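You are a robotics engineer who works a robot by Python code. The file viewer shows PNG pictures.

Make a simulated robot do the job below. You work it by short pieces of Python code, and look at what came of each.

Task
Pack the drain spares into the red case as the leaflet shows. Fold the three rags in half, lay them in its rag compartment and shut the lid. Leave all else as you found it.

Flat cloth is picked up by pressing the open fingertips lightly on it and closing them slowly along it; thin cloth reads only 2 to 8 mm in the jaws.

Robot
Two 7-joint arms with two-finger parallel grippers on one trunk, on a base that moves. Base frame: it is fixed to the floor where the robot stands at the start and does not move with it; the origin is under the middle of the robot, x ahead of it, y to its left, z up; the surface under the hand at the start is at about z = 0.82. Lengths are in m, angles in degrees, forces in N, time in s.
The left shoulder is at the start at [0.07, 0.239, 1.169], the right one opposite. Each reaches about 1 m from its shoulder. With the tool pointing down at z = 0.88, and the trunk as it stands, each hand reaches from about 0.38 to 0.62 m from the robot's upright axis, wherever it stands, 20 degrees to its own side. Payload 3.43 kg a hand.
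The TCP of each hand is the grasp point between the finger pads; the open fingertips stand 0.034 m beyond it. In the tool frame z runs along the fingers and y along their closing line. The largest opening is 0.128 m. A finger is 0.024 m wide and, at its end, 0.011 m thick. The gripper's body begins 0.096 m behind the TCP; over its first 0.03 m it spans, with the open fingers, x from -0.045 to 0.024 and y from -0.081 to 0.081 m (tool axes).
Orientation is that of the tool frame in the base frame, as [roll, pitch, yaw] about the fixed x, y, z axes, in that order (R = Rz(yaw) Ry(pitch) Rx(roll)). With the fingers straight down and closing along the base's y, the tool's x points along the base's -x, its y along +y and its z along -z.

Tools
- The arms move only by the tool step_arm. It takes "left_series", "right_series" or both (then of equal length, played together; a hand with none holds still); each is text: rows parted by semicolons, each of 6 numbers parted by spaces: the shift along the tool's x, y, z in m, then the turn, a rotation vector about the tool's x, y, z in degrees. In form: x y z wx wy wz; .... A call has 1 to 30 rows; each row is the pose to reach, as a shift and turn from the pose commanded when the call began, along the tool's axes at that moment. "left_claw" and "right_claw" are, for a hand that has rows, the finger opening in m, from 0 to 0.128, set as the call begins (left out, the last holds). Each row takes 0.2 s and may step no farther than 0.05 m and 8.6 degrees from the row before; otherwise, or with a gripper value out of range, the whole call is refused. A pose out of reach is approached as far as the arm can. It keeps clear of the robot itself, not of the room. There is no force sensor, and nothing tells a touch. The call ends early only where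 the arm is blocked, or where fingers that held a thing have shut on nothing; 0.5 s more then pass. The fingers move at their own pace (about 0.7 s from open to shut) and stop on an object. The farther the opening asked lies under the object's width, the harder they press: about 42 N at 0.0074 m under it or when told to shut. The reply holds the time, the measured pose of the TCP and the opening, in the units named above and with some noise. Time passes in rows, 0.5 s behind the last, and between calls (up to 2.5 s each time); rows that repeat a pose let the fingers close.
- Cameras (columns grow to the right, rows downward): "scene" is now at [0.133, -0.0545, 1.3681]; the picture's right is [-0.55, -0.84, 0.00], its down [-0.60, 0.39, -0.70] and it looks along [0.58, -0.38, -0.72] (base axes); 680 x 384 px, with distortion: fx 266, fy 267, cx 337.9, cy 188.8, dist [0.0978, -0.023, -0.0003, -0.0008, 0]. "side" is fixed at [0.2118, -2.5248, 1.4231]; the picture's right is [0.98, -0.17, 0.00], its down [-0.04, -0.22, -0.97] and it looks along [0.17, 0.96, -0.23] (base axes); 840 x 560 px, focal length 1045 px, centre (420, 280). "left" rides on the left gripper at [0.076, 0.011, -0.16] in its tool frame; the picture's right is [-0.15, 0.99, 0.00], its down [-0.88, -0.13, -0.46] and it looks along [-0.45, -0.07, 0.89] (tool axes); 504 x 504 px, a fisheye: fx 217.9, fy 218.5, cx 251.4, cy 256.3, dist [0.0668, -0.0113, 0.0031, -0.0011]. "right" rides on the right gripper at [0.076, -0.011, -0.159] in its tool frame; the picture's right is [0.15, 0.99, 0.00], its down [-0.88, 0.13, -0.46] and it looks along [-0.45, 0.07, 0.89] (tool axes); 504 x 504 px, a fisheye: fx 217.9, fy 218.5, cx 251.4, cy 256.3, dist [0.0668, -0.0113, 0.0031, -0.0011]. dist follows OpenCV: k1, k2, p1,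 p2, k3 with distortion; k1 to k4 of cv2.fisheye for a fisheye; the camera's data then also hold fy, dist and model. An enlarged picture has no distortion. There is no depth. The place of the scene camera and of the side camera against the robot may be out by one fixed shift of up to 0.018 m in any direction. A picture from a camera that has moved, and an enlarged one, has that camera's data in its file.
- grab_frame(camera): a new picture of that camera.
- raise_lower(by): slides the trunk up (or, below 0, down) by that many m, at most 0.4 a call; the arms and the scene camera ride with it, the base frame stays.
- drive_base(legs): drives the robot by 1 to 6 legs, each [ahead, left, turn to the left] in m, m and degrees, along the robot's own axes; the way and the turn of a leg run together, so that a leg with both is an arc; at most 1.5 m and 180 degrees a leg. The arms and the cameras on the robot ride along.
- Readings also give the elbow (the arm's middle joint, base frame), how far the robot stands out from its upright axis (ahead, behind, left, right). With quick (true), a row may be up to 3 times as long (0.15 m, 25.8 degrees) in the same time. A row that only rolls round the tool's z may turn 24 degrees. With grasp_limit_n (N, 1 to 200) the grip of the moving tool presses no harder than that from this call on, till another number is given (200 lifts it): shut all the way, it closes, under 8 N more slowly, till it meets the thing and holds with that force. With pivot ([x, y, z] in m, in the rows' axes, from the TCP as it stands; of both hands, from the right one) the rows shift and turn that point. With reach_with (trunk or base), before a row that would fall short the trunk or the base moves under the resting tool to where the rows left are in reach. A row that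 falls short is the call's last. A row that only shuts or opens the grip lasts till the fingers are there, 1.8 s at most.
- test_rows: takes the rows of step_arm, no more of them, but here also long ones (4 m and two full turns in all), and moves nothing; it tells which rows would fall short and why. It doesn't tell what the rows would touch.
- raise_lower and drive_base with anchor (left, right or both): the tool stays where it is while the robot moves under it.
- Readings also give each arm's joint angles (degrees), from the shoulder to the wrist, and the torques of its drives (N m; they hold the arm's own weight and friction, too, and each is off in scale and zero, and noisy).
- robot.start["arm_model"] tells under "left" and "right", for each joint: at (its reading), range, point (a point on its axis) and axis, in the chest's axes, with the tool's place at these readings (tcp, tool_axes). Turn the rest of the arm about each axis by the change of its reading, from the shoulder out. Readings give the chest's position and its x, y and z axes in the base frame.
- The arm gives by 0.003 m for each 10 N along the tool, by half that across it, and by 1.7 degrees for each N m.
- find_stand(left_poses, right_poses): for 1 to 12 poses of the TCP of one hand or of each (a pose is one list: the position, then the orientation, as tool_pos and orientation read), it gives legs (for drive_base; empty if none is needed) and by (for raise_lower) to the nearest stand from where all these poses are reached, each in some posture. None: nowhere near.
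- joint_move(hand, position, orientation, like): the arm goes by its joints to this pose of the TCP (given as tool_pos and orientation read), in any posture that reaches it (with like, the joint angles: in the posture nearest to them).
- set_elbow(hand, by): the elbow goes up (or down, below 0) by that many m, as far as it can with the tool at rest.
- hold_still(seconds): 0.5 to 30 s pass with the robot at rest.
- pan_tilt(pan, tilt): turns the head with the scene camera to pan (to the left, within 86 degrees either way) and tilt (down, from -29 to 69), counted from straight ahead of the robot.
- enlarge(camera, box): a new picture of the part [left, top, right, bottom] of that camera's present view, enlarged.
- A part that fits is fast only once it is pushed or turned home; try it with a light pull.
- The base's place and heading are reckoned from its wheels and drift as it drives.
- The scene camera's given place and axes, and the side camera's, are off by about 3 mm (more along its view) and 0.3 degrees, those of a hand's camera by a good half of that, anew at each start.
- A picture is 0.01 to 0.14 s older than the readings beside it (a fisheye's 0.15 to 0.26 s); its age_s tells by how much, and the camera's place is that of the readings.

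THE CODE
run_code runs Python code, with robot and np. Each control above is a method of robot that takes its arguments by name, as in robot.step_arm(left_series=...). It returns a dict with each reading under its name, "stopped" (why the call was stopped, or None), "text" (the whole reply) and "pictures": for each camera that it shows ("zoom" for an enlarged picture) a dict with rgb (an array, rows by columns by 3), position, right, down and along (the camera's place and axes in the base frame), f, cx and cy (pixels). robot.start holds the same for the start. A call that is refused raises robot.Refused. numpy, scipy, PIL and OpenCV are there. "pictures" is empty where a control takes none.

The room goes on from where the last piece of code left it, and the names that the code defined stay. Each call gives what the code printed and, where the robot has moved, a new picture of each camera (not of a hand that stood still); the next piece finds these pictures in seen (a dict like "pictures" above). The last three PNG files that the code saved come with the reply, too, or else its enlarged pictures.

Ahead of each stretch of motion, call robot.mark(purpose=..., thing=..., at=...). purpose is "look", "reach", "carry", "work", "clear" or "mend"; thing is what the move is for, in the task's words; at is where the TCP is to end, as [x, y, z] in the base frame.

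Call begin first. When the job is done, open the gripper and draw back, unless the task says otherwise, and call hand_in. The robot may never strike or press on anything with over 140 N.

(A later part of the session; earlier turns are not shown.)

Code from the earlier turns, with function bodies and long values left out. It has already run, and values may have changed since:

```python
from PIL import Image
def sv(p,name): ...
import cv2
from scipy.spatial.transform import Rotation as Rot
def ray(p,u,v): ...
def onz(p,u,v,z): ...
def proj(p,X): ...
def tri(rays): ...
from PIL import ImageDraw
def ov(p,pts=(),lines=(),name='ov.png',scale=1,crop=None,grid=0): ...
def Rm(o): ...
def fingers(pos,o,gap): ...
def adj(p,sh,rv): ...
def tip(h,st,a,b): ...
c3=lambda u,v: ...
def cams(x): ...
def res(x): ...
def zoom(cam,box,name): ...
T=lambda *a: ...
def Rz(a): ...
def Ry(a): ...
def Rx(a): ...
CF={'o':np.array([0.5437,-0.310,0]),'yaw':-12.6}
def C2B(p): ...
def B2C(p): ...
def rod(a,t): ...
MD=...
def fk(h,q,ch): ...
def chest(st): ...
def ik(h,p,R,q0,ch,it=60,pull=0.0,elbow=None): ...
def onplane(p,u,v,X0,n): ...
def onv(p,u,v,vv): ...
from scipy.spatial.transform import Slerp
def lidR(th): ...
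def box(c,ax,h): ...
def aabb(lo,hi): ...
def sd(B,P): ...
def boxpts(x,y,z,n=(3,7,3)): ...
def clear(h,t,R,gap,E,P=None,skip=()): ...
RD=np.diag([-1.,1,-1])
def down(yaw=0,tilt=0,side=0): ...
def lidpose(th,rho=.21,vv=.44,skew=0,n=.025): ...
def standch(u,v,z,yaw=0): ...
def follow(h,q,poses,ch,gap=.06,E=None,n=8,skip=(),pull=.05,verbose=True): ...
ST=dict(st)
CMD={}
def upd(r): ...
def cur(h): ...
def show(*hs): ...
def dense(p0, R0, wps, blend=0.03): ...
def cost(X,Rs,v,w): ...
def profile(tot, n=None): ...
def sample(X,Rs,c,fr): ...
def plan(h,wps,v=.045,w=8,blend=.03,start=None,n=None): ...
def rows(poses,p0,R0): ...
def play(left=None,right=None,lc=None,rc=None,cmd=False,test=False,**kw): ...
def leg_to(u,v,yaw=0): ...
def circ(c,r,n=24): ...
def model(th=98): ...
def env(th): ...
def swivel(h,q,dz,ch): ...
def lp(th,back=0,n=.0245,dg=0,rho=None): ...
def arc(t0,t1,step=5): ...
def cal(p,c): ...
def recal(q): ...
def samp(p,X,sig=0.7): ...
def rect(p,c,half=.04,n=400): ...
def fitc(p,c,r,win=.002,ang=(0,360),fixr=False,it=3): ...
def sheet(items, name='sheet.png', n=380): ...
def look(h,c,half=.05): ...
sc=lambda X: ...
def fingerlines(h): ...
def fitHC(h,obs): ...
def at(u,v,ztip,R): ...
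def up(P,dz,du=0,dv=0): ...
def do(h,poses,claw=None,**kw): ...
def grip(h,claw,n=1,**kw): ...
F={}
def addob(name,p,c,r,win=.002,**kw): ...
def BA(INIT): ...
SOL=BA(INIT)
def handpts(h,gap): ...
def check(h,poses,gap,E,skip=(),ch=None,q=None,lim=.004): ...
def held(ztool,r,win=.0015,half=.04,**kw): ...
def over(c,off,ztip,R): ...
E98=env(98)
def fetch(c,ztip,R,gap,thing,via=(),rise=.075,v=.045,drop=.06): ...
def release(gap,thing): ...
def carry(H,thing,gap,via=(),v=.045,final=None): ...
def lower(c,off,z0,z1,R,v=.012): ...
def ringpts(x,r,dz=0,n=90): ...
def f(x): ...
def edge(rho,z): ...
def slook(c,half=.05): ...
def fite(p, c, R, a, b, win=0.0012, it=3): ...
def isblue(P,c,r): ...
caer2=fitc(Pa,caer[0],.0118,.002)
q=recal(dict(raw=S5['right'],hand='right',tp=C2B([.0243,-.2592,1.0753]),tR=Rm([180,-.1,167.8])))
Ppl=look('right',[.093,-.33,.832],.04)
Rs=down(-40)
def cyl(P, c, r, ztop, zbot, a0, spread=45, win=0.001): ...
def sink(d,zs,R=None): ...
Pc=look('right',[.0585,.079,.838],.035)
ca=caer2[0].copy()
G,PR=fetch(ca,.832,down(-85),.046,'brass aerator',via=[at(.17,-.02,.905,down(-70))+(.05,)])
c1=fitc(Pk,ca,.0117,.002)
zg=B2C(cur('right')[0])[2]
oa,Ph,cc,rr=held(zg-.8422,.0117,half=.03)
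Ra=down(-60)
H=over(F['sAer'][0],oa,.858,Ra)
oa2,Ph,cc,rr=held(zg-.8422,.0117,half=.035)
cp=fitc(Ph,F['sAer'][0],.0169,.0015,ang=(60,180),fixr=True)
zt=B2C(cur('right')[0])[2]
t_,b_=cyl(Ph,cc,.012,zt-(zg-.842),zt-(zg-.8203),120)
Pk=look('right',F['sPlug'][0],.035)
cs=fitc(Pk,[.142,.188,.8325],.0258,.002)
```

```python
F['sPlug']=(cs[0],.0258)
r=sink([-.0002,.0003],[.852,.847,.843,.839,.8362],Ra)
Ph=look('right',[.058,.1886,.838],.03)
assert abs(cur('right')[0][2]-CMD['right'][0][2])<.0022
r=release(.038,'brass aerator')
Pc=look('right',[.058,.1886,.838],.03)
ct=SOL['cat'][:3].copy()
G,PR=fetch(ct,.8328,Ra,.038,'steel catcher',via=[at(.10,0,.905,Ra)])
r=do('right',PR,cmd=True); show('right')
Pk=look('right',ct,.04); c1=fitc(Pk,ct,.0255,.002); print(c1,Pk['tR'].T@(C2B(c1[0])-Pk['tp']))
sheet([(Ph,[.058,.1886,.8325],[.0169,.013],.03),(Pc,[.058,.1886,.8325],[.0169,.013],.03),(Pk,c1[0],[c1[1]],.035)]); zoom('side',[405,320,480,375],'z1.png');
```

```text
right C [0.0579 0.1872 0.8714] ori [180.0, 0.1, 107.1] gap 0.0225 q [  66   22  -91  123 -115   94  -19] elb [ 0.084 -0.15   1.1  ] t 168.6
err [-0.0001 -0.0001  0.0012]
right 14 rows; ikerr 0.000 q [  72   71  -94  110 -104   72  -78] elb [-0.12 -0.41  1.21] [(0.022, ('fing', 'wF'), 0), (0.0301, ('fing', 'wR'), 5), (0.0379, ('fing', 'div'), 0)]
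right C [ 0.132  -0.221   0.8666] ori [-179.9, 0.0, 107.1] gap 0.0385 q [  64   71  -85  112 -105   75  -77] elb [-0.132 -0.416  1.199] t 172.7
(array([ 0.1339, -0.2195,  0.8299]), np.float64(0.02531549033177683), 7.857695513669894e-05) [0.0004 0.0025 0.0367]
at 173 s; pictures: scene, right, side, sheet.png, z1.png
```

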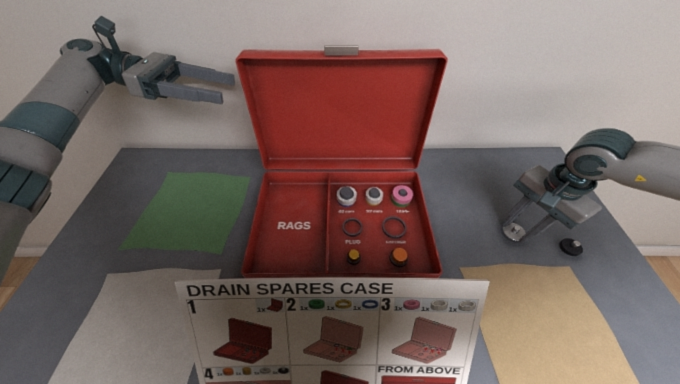

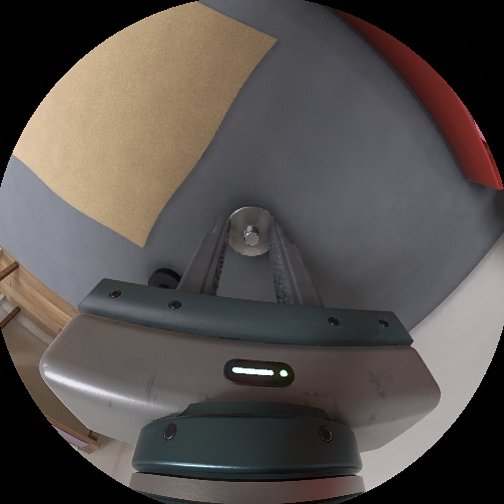

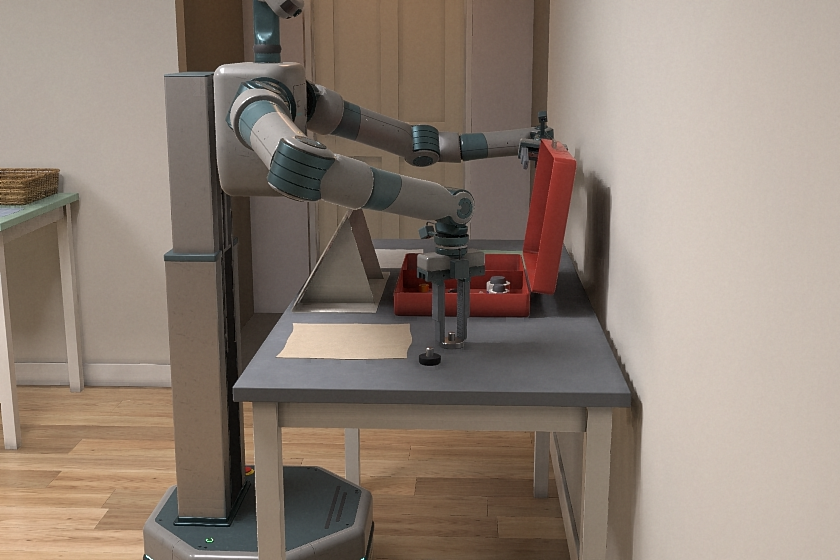

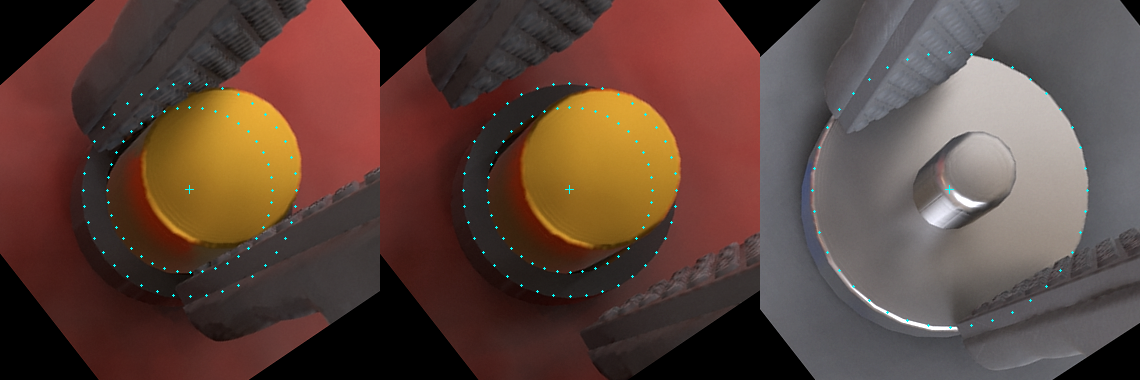

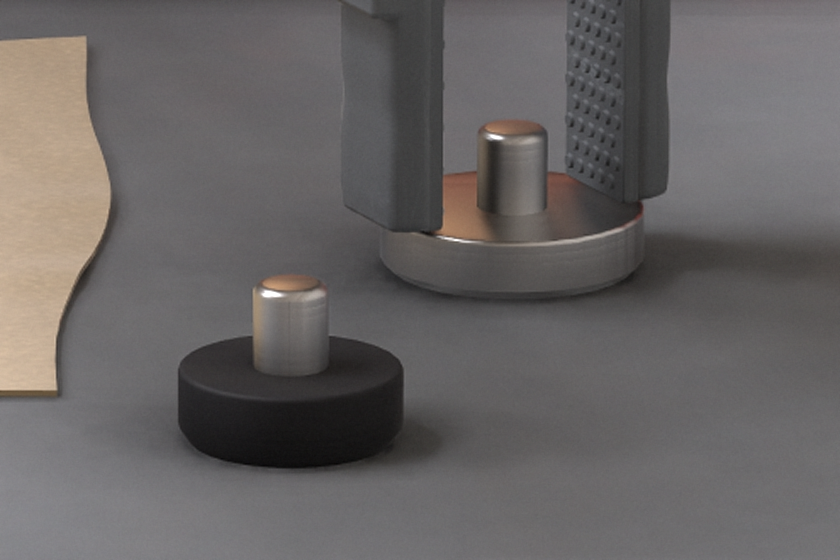

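```python
r=grip('right',.008); show('right'); zg=B2C(cur('right')[0])[2]
p,R=cur('right'); c=B2C(p+R@[0,0,zg-.830]); Ph=look('right',c,.04); cc,rr,e=fitc(Ph,c,.0254,.002); ok=R.T@(C2B(cc)-p); print(ok,rr,e)
F['sCat']=(np.array([.1421,.0792,.8325]),.0308)
H=over(F['sCat'][0],ok,.860,Ra)
r=carry(H,'steel catcher, into the CATCHER seat',.014); show('right'); print('err',B2C(cur('right')[0])-B2C(H[0]))
ok2,Ph,cc,rr=held(zg-.830,.0254,half=.045); print(cc)
cp=fitc(Ph,F['sCat'][0],.0308,.0015,ang=(40,200),fixr=True); print(cp)
zt=B2C(cur('right')[0])[2]
t_,b_=cyl(Ph,cc,.0257,zt-(zg-.830),zt-(zg-.8208),120,spread=50)
sheet([(Ph,cp[0],[cp[1]],.04),(Ph,t_,[.0257],.035),(Ph,b_,[.0257],.035)])
```

```text
right C [ 0.1316 -0.2213  0.8666] ori [-179.9, -0.1, 107.1] gap 0.0127 q [  64   71  -85  112 -105   75  -77] elb [-0.132 -0.416  1.199] t 174.5
[-0.      0.0011  0.0366] 0.025345594932063436 7.530939570256289e-05
right 11 rows; ikerr 0.000 q [  76   36  -95  117 -106   83  -38] elb [ 0.06 -0.25  1.18] [(0.03, ('fing', 'wR'), 6), (0.0987, ('body', 'lidR'), 6), (0.1138, ('fing', 'wF'), 10)]
right C [0.1404 0.0782 0.8942] ori [179.9, 0.0, 107.1] gap 0.0127 q [  69   37  -86  118 -109   90  -39] elb [ 0.052 -0.25   1.142] t 177.3
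err [-0.0007 -0.0005  0.0002]
held [0.0004 0.0006 0.0366] r 0.02556 e 0.00007
[0.1408 0.0789 0.8576]
(array([0.1424, 0.0793, 0.8325]), 0.0308, 3.266459913251861e-05)
top [0.1408 0.0789 0.8576] bottom [0.1407 0.079  0.8484]
at 177 s; pictures: scene, right, side, sheet.png
```

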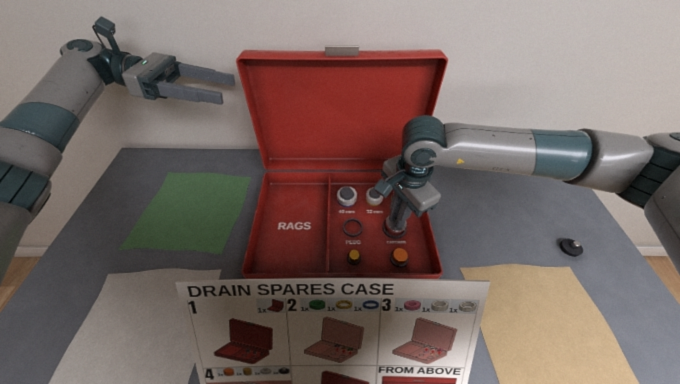

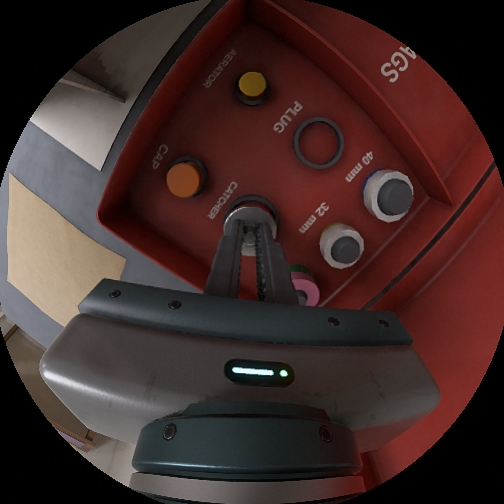

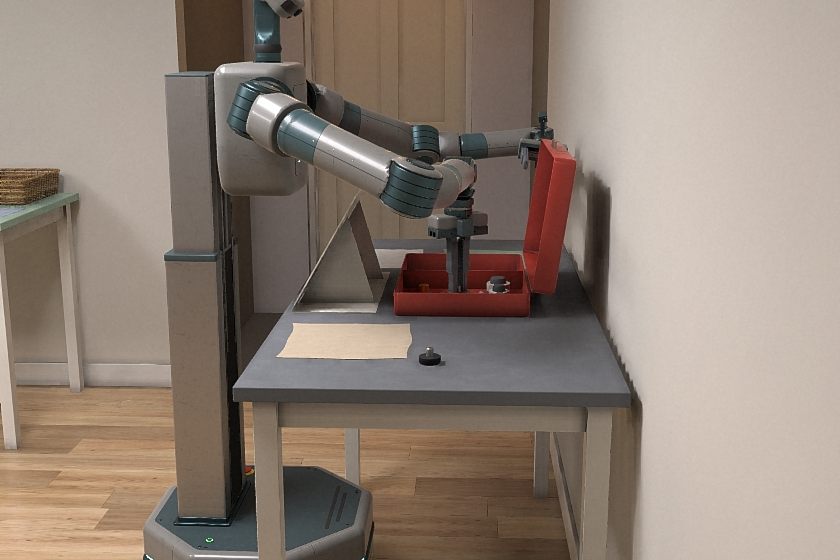

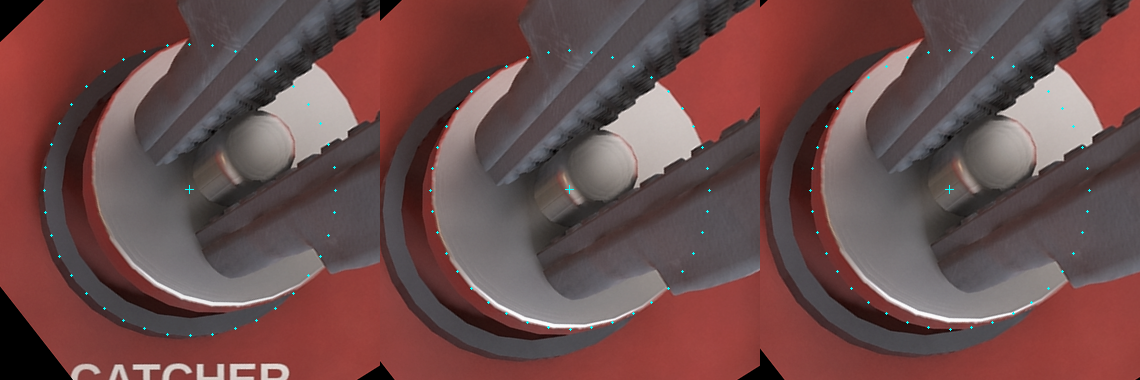

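```python
Ps=slook([.0945,-.333,.832],.04); cps=fitc(Ps,[.096,-.335,.8315],.0208,.003,ang=(-60,120)); cpl=fitc(recal(Ppl),[.0945,-.3335,.8315],.0208,.002); print(cps,cpl)
r=sink([.0016,.0003],[.854,.849,.845,.841,.838,.8363],Ra)
Ph=look('right',[.142,.079,.833],.04)
assert abs(cur('right')[0][2]-CMD['right'][0][2])<.0022
r=release(.038,'steel catcher')
Pc=look('right',[.142,.079,.833],.04)
ct=(cpl[0]+cps[0]+[-.0015,.0025,0])/2
G,PR=fetch(ct,.8342,Ra,.038,'black plug')
r=do('right',PR,cmd=True); show('right')
Pk=look('right',ct,.04); c1=fitc(Pk,ct,.0208,.002); print(c1,Pk['tR'].T@(C2B(c1[0])-Pk['tp']))
sheet([(Ph,[.1422,.0792,.8325],[.0308,.0268],.04),(Pc,[.1422,.0792,.8325],[.0308,.0268],.04),(Pk,c1[0],[c1[1]],.035)]); zoom('side',[405,330,460,375],'z1.png');
```

```text
(array([ 0.0972, -0.3385,  0.8315]), np.float64(0.02105852536874629), 7.598236415196583e-05) (array([ 0.0959, -0.3335,  0.8315]), np.float64(0.02082472257372557), 4.002580794630085e-05)
right C [0.142  0.0785 0.8716] ori [-180.0, 0.1, 107.6] gap 0.0127 q [  67   36  -87  116 -112   88  -40] elb [ 0.049 -0.248  1.131] t 178.6
err [-0.     -0.      0.0013]
right 14 rows; ikerr 0.000 q [  66   82  -90  105 -100   68  -95] elb [-0.2  -0.44  1.23] [(0.0312, ('fing', 'wR'), 2), (0.1031, ('fing', 'wF'), 3), (0.1061, ('body', 'lidR'), 3)]
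right C [ 0.0964 -0.3365  0.868 ] ori [-179.9, -0.1, 107.7] gap 0.0378 q [  60   82  -83  105 -100   70  -95] elb [-0.204 -0.441  1.228] t 182.5
(array([ 0.0949, -0.3348,  0.8315]), np.float64(0.02050668363888485), 4.7969581086024893e-05) [ 0.0022 -0.0004  0.0365]
at 182 s; pictures: scene, right, side, sheet.png, z1.png
```

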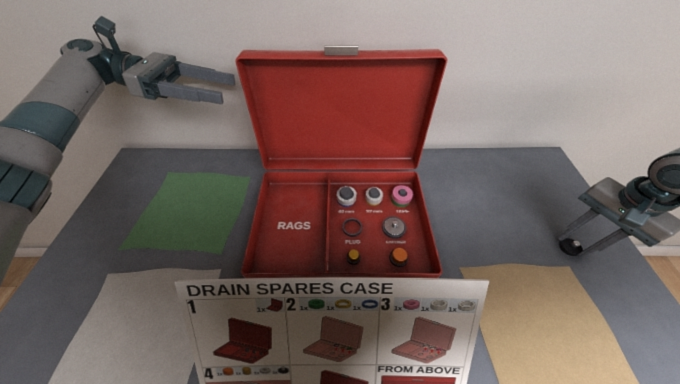

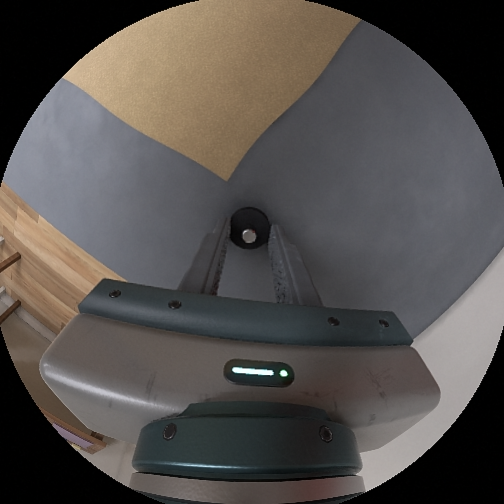

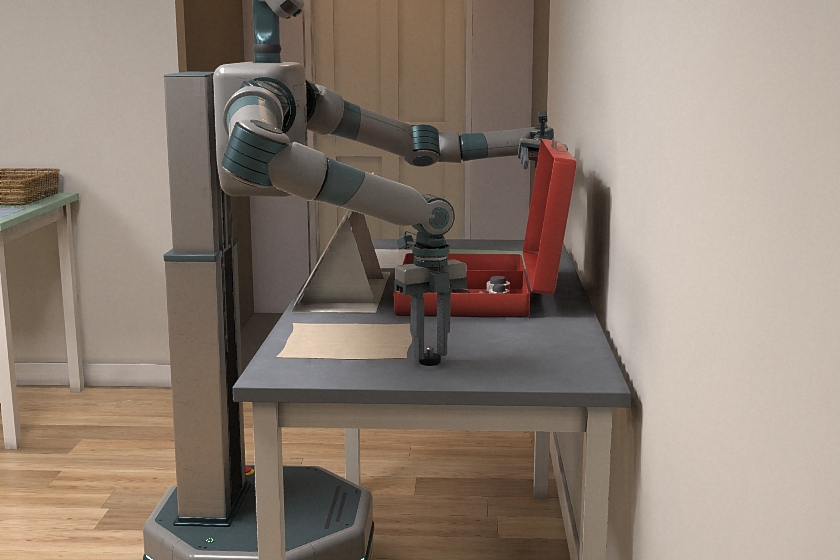

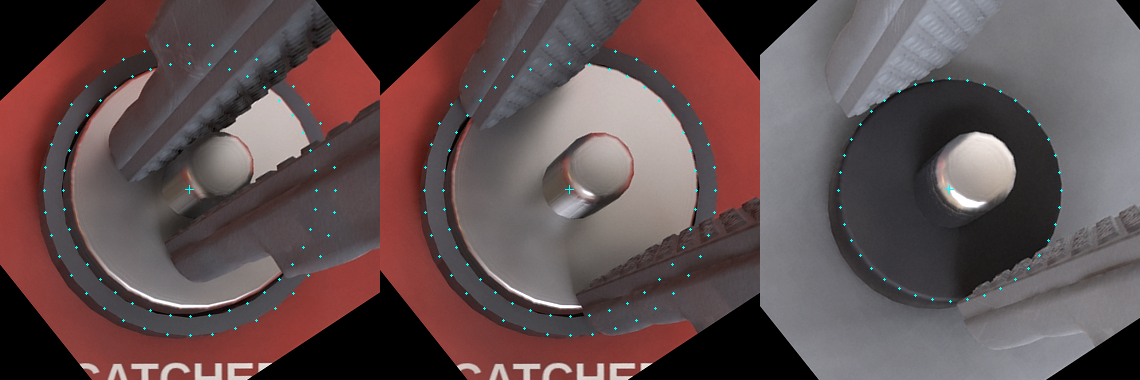

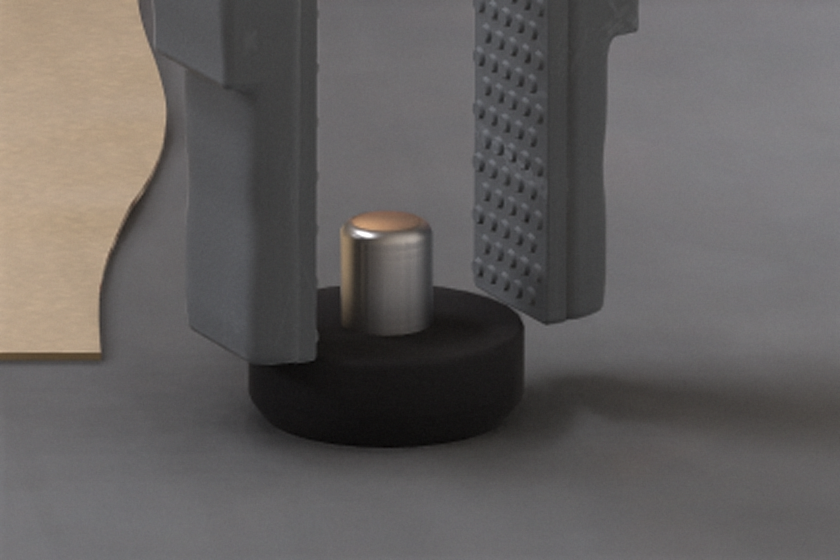

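```python
SC6=cal(seen['scene'],'scene')
r=grip('right',.008); show('right'); zg=B2C(cur('right')[0])[2]
p,R=cur('right'); c=B2C(p+R@[0.002,0,zg-.8315]); Ph=look('right',c,.04); cc,rr,e=fitc(Ph,c,.0206,.002); ok=R.T@(C2B(cc)-p); print(ok,rr,e)
H=over(F['sPlug'][0],ok,.862,Ra)
r=carry(H,'black plug, into the PLUG seat',.014); show('right'); print('err',B2C(cur('right')[0])-B2C(H[0]))
ok2,Ph,cc,rr=held(zg-.8315,.0206,half=.045); print(cc)
cp=fitc(Ph,F['sPlug'][0],.0258,.0015,ang=(40,200),fixr=True); print(cp)
zt=B2C(cur('right')[0])[2]
t_,b_=cyl(Ph,cc,.0207,zt-(zg-.8312),zt-(zg-.8235),120,spread=50)
sheet([(Ph,cp[0],[cp[1]],.04),(Ph,t_,[.0207],.035),(Ph,b_,[.0207],.035)])
```

```text
right C [ 0.0958 -0.3359  0.8683] ori [179.9, 0.2, 107.7] gap 0.0125 q [  60   82  -83  106 -101   70  -94] elb [-0.205 -0.441  1.228] t 184.7
[0.0014 0.0008 0.0368] 0.020595950921226732 0.00010135308991634431
right 16 rows; ikerr 0.000 q [  79   22  -98  110 -104   82  -29] elb [ 0.11 -0.15  1.18] [(0.03, ('fing', 'wR'), 9), (0.0432, ('fing', 'div'), 15), (0.1049, ('fing', 'wF'), 9)]
right C [0.1416 0.187  0.896 ] ori [179.9, 0.0, 107.6] gap 0.0122 q [  70   22  -87  111 -109   92  -32] elb [ 0.096 -0.151  1.131] t 188.9
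err [-0.     -0.0004  0.    ]
held [0.0013 0.0008 0.0368] r 0.02060 e 0.00011
[0.1417 0.1886 0.8592]
(array([0.1417, 0.1889, 0.8325]), 0.0258, 2.9951154168049476e-05)
top [0.1415 0.1884 0.8589] bottom [0.1411 0.1894 0.8512]
at 189 s; pictures: scene, right, side, sheet.png
```

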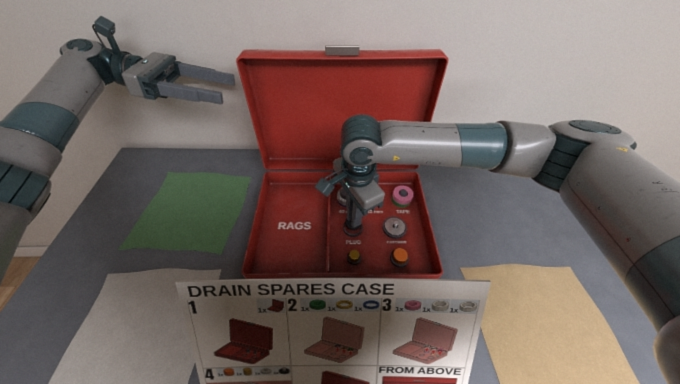

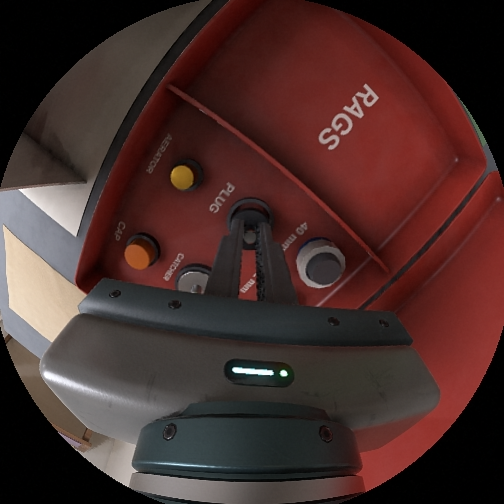

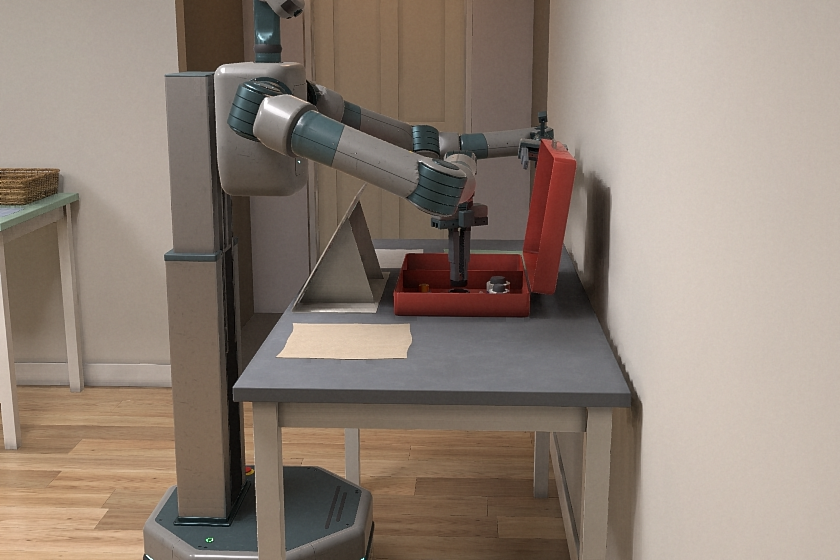

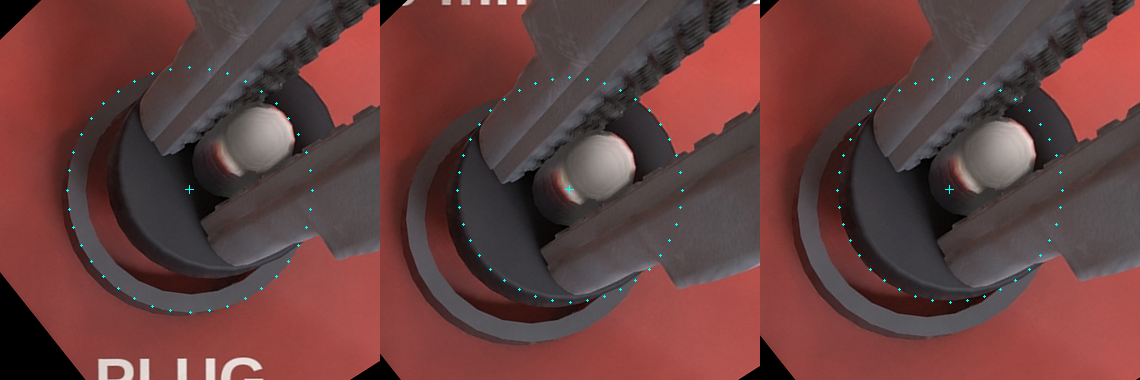

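```python
r=sink([.0002,.0002],[.856,.851,.847,.843,.840,.8382],Ra)
Ph=look('right',[.1417,.189,.833],.04)
assert abs(cur('right')[0][2]-CMD['right'][0][2])<.0022
r=release(.045,'black plug')
Pc=look('right',[.1417,.189,.833],.04)
sheet([(Ph,[.1417,.1889,.8325],[.0258,.0219],.04),(Pc,[.1417,.1889,.8325],[.0258,.0219],.04)])
# rag outlines from the earlier pictures
def topview(p,u0,u1,v0,v1,z=.822,res=.001,name=None,grid=.05):
    us=np.arange(u1,u0,-res); vs=np.arange(v1,v0,-res); U,V=np.meshgrid(us,vs,indexing='ij')
    uv=proj(p,C2B(np.c_[U.ravel(),V.ravel(),np.full(U.size,z)])).astype(np.float32).reshape(*U.shape,2)
    im=cv2.remap(p['rgb'],uv[...,0],uv[...,1],cv2.INTER_CUBIC)
    im=np.clip(im*min(2.2,215/max(np.percentile(im,99),1)),0,255).astype(np.uint8)
    I=Image.fromarray(im); d=ImageDraw.Draw(I)
    for u in np.arange(np.ceil(u0/grid)*grid,u1,grid):
        d.text((2,(u1-u)/res-5),'%.2f'%u,fill=(0,255,255))
        for v in np.arange(np.ceil(v0/grid)*grid,v1,grid):
            x,y=(v1-v)/res,(u1-u)/res; d.line([x-2,y,x+2,y],fill=(0,255,255)); d.line([x,y-2,x,y+2],fill=(0,255,255))
    for v in np.arange(np.ceil(v0/grid)*grid,v1,grid): d.text(((v1-v)/res-12,2),'%.2f'%v,fill=(0,255,255))
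    if name: I.save(name)
    return I
topview(SC6,-.28,.46,-.52,.92,res=.00125,name='o1.png')
topview(q,-.28,.12,-.42,.03,res=.0007,name='o2.png');
```

```text
right C [0.142  0.1864 0.8731] ori [180.0, 0.0, 107.1] gap 0.0122 q [  68   22  -88  110 -111   91  -32] elb [ 0.092 -0.15   1.119] t 190.5
err [ 0.0001 -0.0008  0.0009]
at 191 s; pictures: scene, right, side, sheet.png, o1.png, o2.png
```

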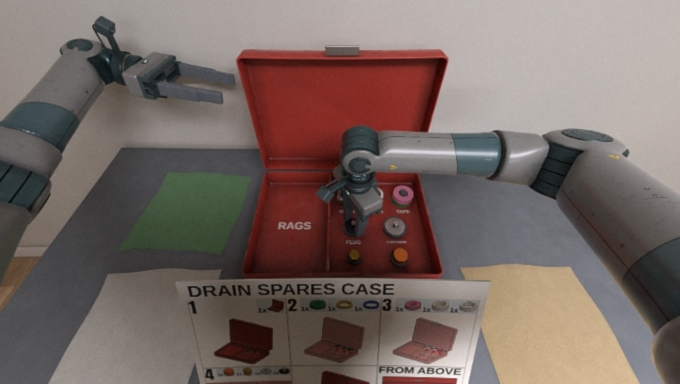

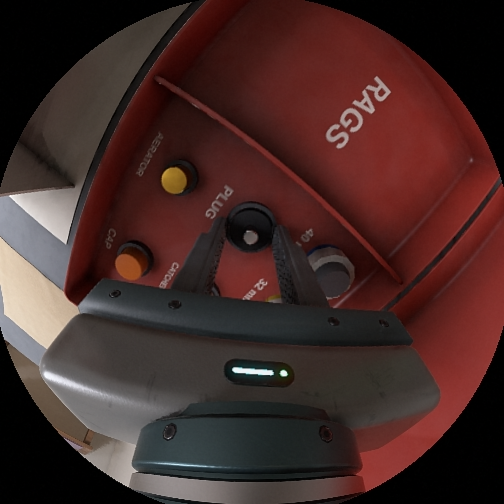

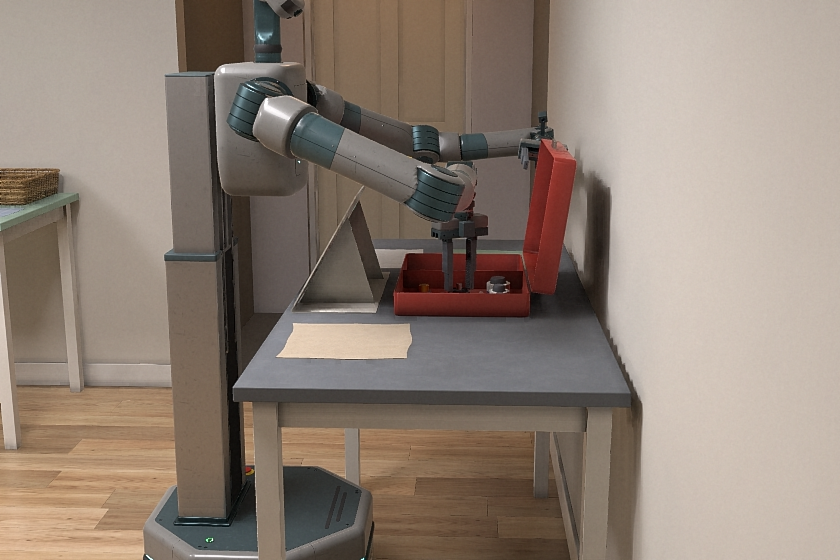

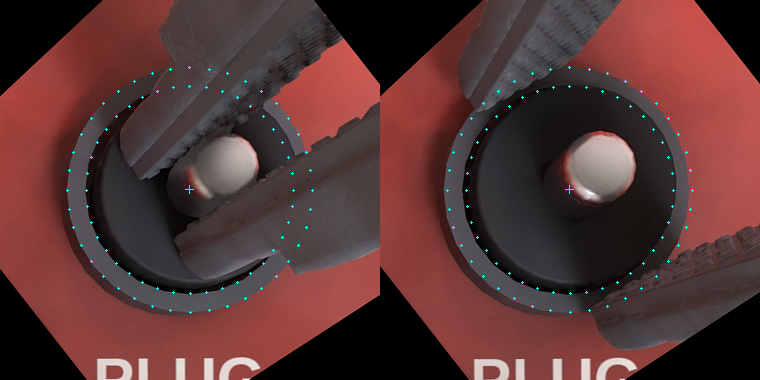

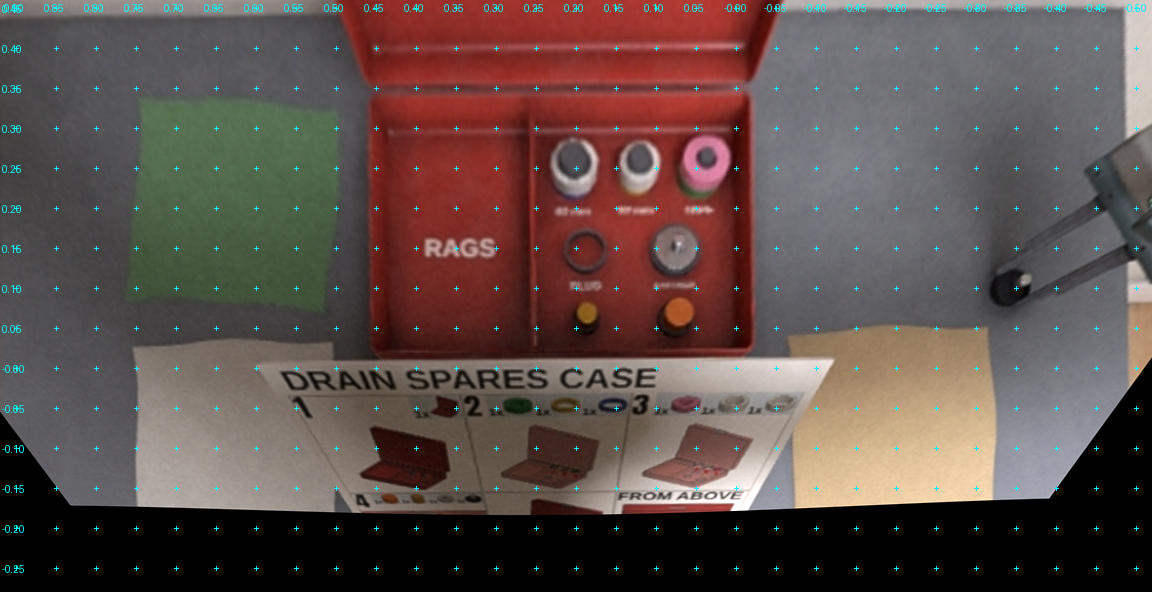

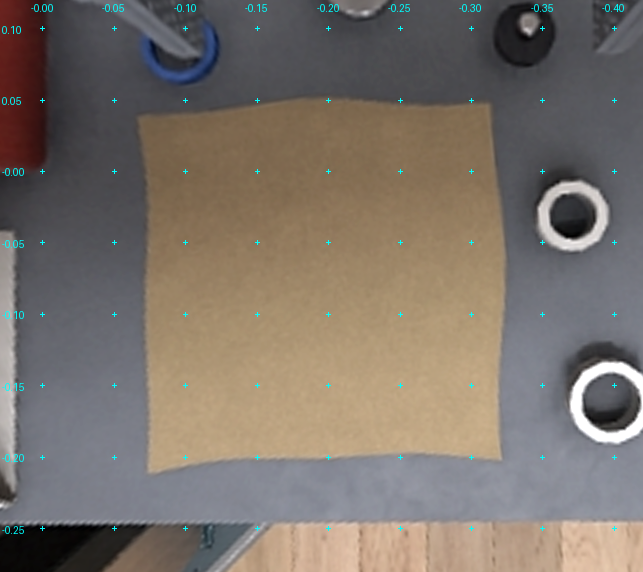

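```python
_hp2=handpts
def handpts(h,gap):
    o=_hp2(h,gap); s=1 if h=='left' else -1
    o['cam']=(np.array([[.076,s*.011,-.158]]),.024); o['wrist']=(np.array([[0,0,-.19],[0,0,-.236]]),.048); return o
def bodyspheres(h,t,R,P,gap=.02):
    s=1 if h=='left' else -1
    X=[np.linspace(P[1],P[3],8),np.linspace(P[3],P[5],8),t+np.array([[0,0,-.19],[0,0,-.236]])@R.T,t+np.array([[0,y,-.125] for y in np.linspace(-.06,.06,5)])@R.T,t+np.array([[.076,s*.011,-.158],[-.025,0,-.12]])@R.T]
    r=np.r_[[.06]*8,[.052]*8,[.045]*2,[.036]*5,[.026]*2]; return np.vstack(X),r
def armarm(qL,qR,ch):
    a,ra=bodyspheres('left',*fk('left',qL,ch)[:3]); b,rb=bodyspheres('right',*fk('right',qR,ch)[:3])
    return float((np.linalg.norm(a[:,None]-b[None],axis=2)-ra[:,None]-rb[None]).min())
def pair(c,ztip,ang=0,sep=.19,near='left',side=0):
    # crease through c along direction ang (deg from u); returns {hand:pose}
    d=np.array([np.cos(np.radians(ang)),np.sin(np.radians(ang))])*sep/2; R=Rz(CF['yaw'])@Rz(ang)@Rx(side)@RD
    far='right' if near=='left' else 'left'
    return {near:at(c[0]-d[0],c[1]-d[1],ztip,R),far:at(c[0]+d[0],c[1]+d[1],ztip,R)}
def trace(q,seq,ch,n=5,E=None):
    q=dict(q); out=[]
    for PP in seq:
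        row=[]
        for h in q:
            t,R,P,A=fk(h,q[h],ch); sl=Slerp([0,1],Rot.from_matrix([R,PP[h][1]]))
            for s in np.linspace(0,1,n+1)[1:]: q[h],e=ik(h,t+(PP[h][0]-t)*s,sl(s).as_matrix(),q[h],ch,it=26,pull=.04)
            t,R,P,A=fk(h,q[h],ch); m=MD[h]['rg']
            c=[x for x in clear(h,t,R,.02,E or E98,P,['table']) if x[1] in('fore','upper')][0]
            row.append((e,float(np.minimum(q[h]-m[:,0],m[:,1]-q[h]).min()),c,np.round(q[h]).astype(int),np.round(B2C(P[3]),2)))
        out.append((row,armarm(q['left'],q['right'],ch)))
    return out,q
def summ(out): return 'err %.3f lim %.0f env %s aa %.3f'%(max(r[0] for o in out for r in o[0]),min(r[1] for o in out for r in o[0]),min(r[2] for o in out for r in o[0]),min(o[1] for o in out))
q0={'left':np.array([70,50,-85,100,100,-80,130.]),'right':np.array(ST['right_joint angles'])}
GRN=((.2045,.631),-3.8); WHT=((-.094,.627),.7); TAN=((-.081,-.196),-.2)
seqG=[pair(GRN[0],.9,GRN[1]),pair(GRN[0],.82,GRN[1]),pair((.149,.5),.98),pair((.149,.3),.835)]
seqW=[pair(WHT[0],.9),pair(WHT[0],.82),pair((.149,.6),.98),pair((.149,.3),.835)]
for ur in (-.36,-.42):
  for vr in (.42,.5,.58):
    for z in (1.30,1.38):
        ch=standch(ur,vr,z); og_,q=trace(q0,seqG,ch); ow,_=trace(q,seqW,ch)
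        print(ur,vr,z,'G',summ(og_),'| W',summ(ow))
```

```text
-0.36 0.42 1.3 G err 0.063 lim 0 env (0.061, 'fore', 'lidL') aa 0.045 | W err 0.233 lim 0 env (0.0621, 'fore', 'lidF') aa -0.042
-0.36 0.42 1.38 G err 0.063 lim 0 env (0.0621, 'fore', 'lidF') aa 0.045 | W err 0.120 lim 0 env (0.0621, 'fore', 'lidF') aa 0.001
-0.36 0.5 1.3 G err 0.000 lim 12 env (0.0621, 'fore', 'lidF') aa 0.045 | W err 0.163 lim 0 env (0.0621, 'fore', 'lidF') aa -0.061
-0.36 0.5 1.38 G err 0.000 lim 9 env (0.0621, 'fore', 'lidF') aa 0.045 | W err 0.076 lim 0 env (0.0621, 'fore', 'lidF') aa 0.003
-0.36 0.58 1.3 G err 0.000 lim 2 env (0.0621, 'fore', 'lidF') aa 0.045 | W err 0.079 lim 0 env (0.0621, 'fore', 'lidF') aa -0.024
-0.36 0.58 1.38 G err 0.000 lim 1 env (0.0621, 'fore', 'lidF') aa 0.045 | W err 0.012 lim 0 env (0.0621, 'fore', 'lidF') aa 0.027
-0.42 0.42 1.3 G err 0.302 lim 0 env (0.0017, 'fore', 'lidL') aa 0.013 | W err 0.444 lim 0 env (0.0504, 'fore', 'lidF') aa 0.056
-0.42 0.42 1.38 G err 0.341 lim 0 env (0.0055, 'fore', 'lidL') aa 0.037 | W err 0.493 lim 0 env (0.0407, 'fore', 'lidF') aa 0.101
-0.42 0.5 1.3 G err 0.372 lim 0 env (0.0597, 'fore', 'wall') aa -0.036 | W err 0.440 lim 0 env (0.0597, 'fore', 'wall') aa 0.032
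-0.42 0.5 1.38 G err 0.051 lim 1 env (0.0621, 'fore', 'lidF') aa 0.013 | W err 0.034 lim 0 env (0.0609, 'fore', 'leaf') aa 0.029
-0.42 0.58 1.3 G err 0.000 lim 1 env (0.0621, 'fore', 'lidF') aa 0.026 | W err 0.040 lim 0 env (0.0621, 'fore', 'lidF') aa 0.016
-0.42 0.58 1.38 G err 0.006 lim 0 env (0.0621, 'fore', 'lidF') aa 0.013 | W err 0.006 lim 0 env (0.0614, 'fore', 'leaf') aa 0.027
at 191 s; pictures: none, as the robot has not moved
```

```python
def det(out):
    for row,aa in out: print('   ',' | '.join('%.3f %s %s %s'%(r[0],r[3],r[4],r[2]) for r in row),'aa %.3f'%aa)
seqW2=[pair(WHT[0],.9,-90),pair(WHT[0],.82,-90),pair((.05,.64),.98,-45),pair((.149,.55),.98),pair((.149,.3),.835)]
for ur,vr,z,yw in ((-.36,.5,1.33,0),(-.36,.58,1.33,-15),(-.38,.62,1.33,-25),(-.36,.66,1.33,-30)):
    ch=standch(ur,vr,z,yw); og_,q=trace(q0,seqG,ch); ow,_=trace(q,seqW,ch); ow2,_=trace(q,seqW2,ch)
    print(ur,vr,z,yw,'G',summ(og_),'\n W',summ(ow),'\n W2',summ(ow2)); 
    if yw in(0,-25): det(og_); det(ow); det(ow2)
```

```text
-0.36 0.5 1.33 0 G err 0.000 lim 12 env (0.0621, 'fore', 'lidF') aa 0.045 
 W err 0.132 lim 0 env (0.0621, 'fore', 'lidF') aa -0.038 
 W2 err 0.092 lim 0 env (-0.0128, 'fore', 'leaf') aa 0.034
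    0.000 [ 74  36 -97 121  70 -83  83] [0.06 0.97 1.22] (0.2295, 'fore', 'leaf') | 0.000 [  78   -7  -97   54  -97   79 -113] [0.12 0.35 1.24] (0.0857, 'fore', 'lidF') aa 0.045
    0.000 [ 65  35 -98 114  62 -79  80] [0.04 0.96 1.17] (0.2155, 'fore', 'leaf') | 0.000 [  71  -11  -99   44 -100   73 -118] [0.1  0.37 1.19] (0.0897, 'fore', 'lidL') aa 0.045
    0.000 [ 81  17 -94 124  79 -89 107] [0.12 0.83 1.26] (0.1677, 'fore', 'leaf') | 0.000 [  86   14  -98   90  -93   81 -104] [0.13 0.19 1.3 ] (0.0848, 'fore', 'lidF') aa 0.045
    0.000 [  67  -10 -102   87   68  -82  102] [0.09 0.63 1.17] (0.0824, 'fore', 'leaf') | 0.000 [  75   35 -103   92 -104   70 -119] [0.07 0.04 1.23] (0.0621, 'fore', 'lidF') aa 0.045
    0.132 [  60   21 -118  144   45 -105  141] [0.06 0.87 1.11] (0.1002, 'fore', 'leaf') | 0.000 [  75   -3 -103  111 -108   84  -64] [0.12 0.31 1.21] (0.1198, 'upper', 'leaf') aa -0.038
    0.040 [  46   29 -115  144   31 -102  123] [-0.02  0.92  1.05] (0.1317, 'fore', 'leaf') | 0.000 [  69   -3 -109  104 -115   79  -66] [0.1  0.32 1.17] (0.0872, 'fore', 'leaf') aa 0.028
    0.000 [ 81  32 -95 132  78 -88 101] [0.09 0.94 1.27] (0.2104, 'fore', 'leaf') | 0.000 [  87    1  -98   78  -91   81 -103] [0.14 0.28 1.3 ] (0.1189, 'fore', 'lidF') aa 0.045
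    0.000 [  67  -10 -102   87   68  -82  102] [0.09 0.63 1.16] (0.0824, 'fore', 'leaf') | 0.000 [  76   35 -104   92 -103   69 -119] [0.07 0.04 1.23] (0.0621, 'fore', 'lidF') aa 0.045
    0.092 [  79   48 -124  144   48  -80   22] [0.01 1.04 1.25] (0.234, 'fore', 'leaf') | 0.000 [  65    5 -102  133 -118   97   39] [0.1  0.25 1.14] (0.0355, 'fore', 'leaf') aa 0.062
    0.001 [  55   51 -110  144   39  -84   10] [-0.05  1.05  1.15] (0.2212, 'fore', 'leaf') | 0.000 [  65    5 -114  126 -126   85   38] [0.09 0.25 1.14] (-0.0128, 'fore', 'leaf') aa 0.046
    0.034 [ 74  50 -90 144  74 -92  53] [-0.    1.05  1.25] (0.265, 'fore', 'leaf') | 0.000 [  89    7 -102  106  -94   78  -36] [0.14 0.24 1.32] (0.1804, 'upper', 'leaf') aa 0.034
    0.000 [ 81  24 -95 128  79 -88 105] [0.11 0.88 1.27] (0.1848, 'fore', 'leaf') | 0.000 [  89    8 -101   85  -90   78 -103] [0.14 0.24 1.32] (0.1034, 'fore', 'lidF') aa 0.045
    0.000 [  67  -10 -102   87   68  -82  102] [0.09 0.63 1.17] (0.0824, 'fore', 'leaf') | 0.000 [  76   35 -105   92 -103   68 -119] [0.07 0.04 1.24] (0.0621, 'fore', 'lidF') aa 0.045
-0.36 0.58 1.33 -15 G err 0.014 lim 0 env (0.0621, 'fore', 'lidF') aa 0.025 
 W err 0.105 lim 0 env (0.0595, 'fore', 'leaf') aa -0.056 
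 W2 err 0.145 lim 0 env (-0.0288, 'fore', 'leaf') aa 0.008
-0.38 0.62 1.33 -25 G err 0.267 lim 0 env (-0.0371, 'fore', 'lidF') aa 0.012 
 W err 0.659 lim 0 env (-0.0433, 'fore', 'lidF') aa -0.003 
 W2 err 0.834 lim 0 env (-0.0424, 'fore', 'lidF') aa -0.006
    0.000 [ 70  50 -95 128  67 -83 102] [0.17 0.97 1.23] (0.2295, 'fore', 'leaf') | 0.187 [  74  -23  -95   18  -98   79 -146] [-0.    0.4   1.23] (-0.021, 'fore', 'lidL') aa 0.111
    0.000 [ 60  48 -95 121  59 -79  99] [0.15 0.96 1.17] (0.2156, 'fore', 'leaf') | 0.267 [  66  -23  -93    2 -101   71 -163] [-0.02  0.4   1.17] (0.0022, 'fore', 'lidL') aa 0.139
    0.000 [ 78  28 -91 125  78 -91 122] [0.21 0.8  1.25] (0.1678, 'fore', 'leaf') | 0.241 [  95  -23  -83    2  -90   88 -172] [0.01 0.39 1.37] (0.065, 'fore', 'wall') aa 0.056
    0.000 [ 69   2 -97  84  70 -80 110] [0.14 0.62 1.17] (0.0824, 'fore', 'leaf') | 0.200 [  78  -23  -83    2  -88   78 -172] [0.   0.39 1.26] (-0.0371, 'fore', 'lidF') aa 0.012
    0.092 [  53   15 -110  144   49 -111  165] [0.12 0.74 1.07] (0.108, 'fore', 'leaf') | 0.633 [ 110  -23  -87    2  -92   91 -172] [-0.01  0.4   1.46] (0.1, 'fore', 'wall') aa 0.224
    0.013 [  39   23 -108  144   33 -108  145] [0.07 0.83 1.01] (0.1407, 'fore', 'leaf') | 0.659 [ 107  -23  -86    2  -90   91 -172] [-0.    0.4   1.45] (0.0906, 'fore', 'wall') aa 0.273
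    0.000 [ 76  42 -89 137  76 -92 120] [0.19 0.91 1.25] (0.2091, 'upper', 'wall') | 0.268 [  89  -23  -86    2  -90   86 -172] [0.01 0.39 1.33] (0.0621, 'fore', 'wall') aa 0.116
    0.000 [ 68   2 -96  84  69 -81 110] [0.14 0.62 1.17] (0.0824, 'fore', 'leaf') | 0.184 [  76  -23  -84    2  -88   78 -172] [0.   0.39 1.24] (-0.0433, 'fore', 'lidF') aa -0.003
    0.150 [  70   47 -123  144   41  -89   54] [0.17 0.95 1.21] (0.2048, 'fore', 'leaf') | 0.782 [ 105  -23  -90    2  -95   86 -172] [-0.    0.4   1.43] (0.0845, 'fore', 'wall') aa 0.306
    0.045 [  49   49 -111  144   32  -89   41] [0.11 0.99 1.12] (0.2158, 'fore', 'leaf') | 0.834 [ 110  -23  -88    2  -92   90 -172] [-0.01  0.4   1.46] (0.0995, 'fore', 'wall') aa 0.306
    0.104 [ 69  56 -88 144  71 -95  80] [0.15 1.01 1.23] (0.2516, 'upper', 'wall') | 0.418 [  96  -23  -87    2  -91   89 -172] [0.01 0.39 1.37] (0.0658, 'fore', 'wall') aa 0.221
    0.000 [ 79  35 -92 132  78 -90 122] [0.21 0.85 1.26] (0.1849, 'fore', 'leaf') | 0.220 [  88  -23  -86    2  -89   87 -172] [0.01 0.39 1.32] (0.0623, 'fore', 'wall') aa 0.068
    0.000 [ 69   2 -97  84  70 -80 110] [0.14 0.62 1.17] (0.0824, 'fore', 'leaf') | 0.183 [  76  -23  -84    2  -88   78 -172] [0.   0.39 1.24] (-0.0424, 'fore', 'lidF') aa -0.006
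-0.36 0.66 1.33 -30 G err 0.129 lim 0 env (0.0284, 'fore', 'lidL') aa -0.022 
 W err 0.066 lim 0 env (0.0243, 'fore', 'leaf') aa -0.056 
 W2 err 0.158 lim 0 env (-0.0326, 'fore', 'leaf') aa -0.020
at 191 s; pictures: none, as the robot has not moved
```

```python
robot.mark(purpose='reach',thing='green rag',at=list(map(float,pair(GRN[0],.82,GRN[1])['right'][0])))
r=upd(robot.raise_lower(by=0.08)); CMD.clear(); show()
ch=standch(-.36,.50,1.35); og_,q=trace(q0,seqG,ch); print(summ(og_))
def plan2(wl,wr,v=.045,w=8,blend=.04,cmd=False):
    sl=CMD['left'] if cmd else cur('left'); sr=CMD['right'] if cmd else cur('right')
    n=max(len(plan('left',wl,v,w,blend,sl)),len(plan('right',wr,v,w,blend,sr)))
    return plan('left',wl,v,w,blend,sl,n),plan('right',wr,v,w,blend,sr,n)
def check2(PLf,PR,gap=.04,skip=('table',),lim=.004,aa=.01):
    ch=chest(ST); qs={h:ST[h+'_joint angles'] for h in ('left','right')}; m=9
    check('left',PLf,gap,E98,skip=list(skip),lim=lim); check('right',PR,gap,E98,skip=list(skip),lim=lim)
    for a,b in zip(PLf,PR):
        qs['left']=ik('left',*a,qs['left'],ch,it=30,pull=.03)[0]; qs['right']=ik('right',*b,qs['right'],ch,it=30,pull=.03)[0]; m=min(m,armarm(qs['left'],qs['right'],ch))
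    print('arm-arm %.3f'%m); assert m>aa
Rl0=cur('left')[1]; Rmid=Slerp([0,1],Rot.from_matrix([Rl0,down(-4)]))(.35).as_matrix()
PLf,PR=plan2([(C2B([.22,.50,1.13]),Rmid),at(.11,.37,.96,down(-4))],[at(.215,.17,.955,down(-4))],blend=.08)
check2(PLf,PR); play(left=PLf,right=PR,test=True)
Z=look('right',[.14,.13,.84],.16); topview(Z,-.02,.32,-.03,.28,z=.84,res=.0005,name='o1.png');
```

```text
left C [0.3572 0.515  1.1792] ori [140.6, -77.4, -64.0] gap 0.0855 q [ 62  40 -44  50 137 -93 103] elb [0.021 0.716 1.209] t 192.9
right C [0.1426 0.1868 0.9513] ori [-179.9, 0.0, 107.1] gap 0.0452 q [  68   22  -89  110 -111   90  -32] elb [ 0.093 -0.149  1.199] t 192.9
err 0.000 lim 11 env (0.0621, 'fore', 'lidF') aa 0.045
left 17 rows; ikerr 0.000 q [ 74  38 -90 124  73 -89  81] elb [0.05 0.7  1.25] [(0.0275, ('body', 'wall'), 0), (0.0356, ('fing', 'lidL'), 1), (0.0358, ('fing', 'lidF'), 1)]
right 17 rows; ikerr 0.000 q [  84   22 -101   99  -98   78  -97] elb [ 0.12 -0.15  1.3 ] [(0.0606, ('fing', 'div'), 0), (0.079, ('wrist', 'lidF'), 16), (0.0822, ('fore', 'lidF'), 16)]
arm-arm 0.063
every row is in reach
at 193 s; pictures: scene, right, left, side, o1.png
```

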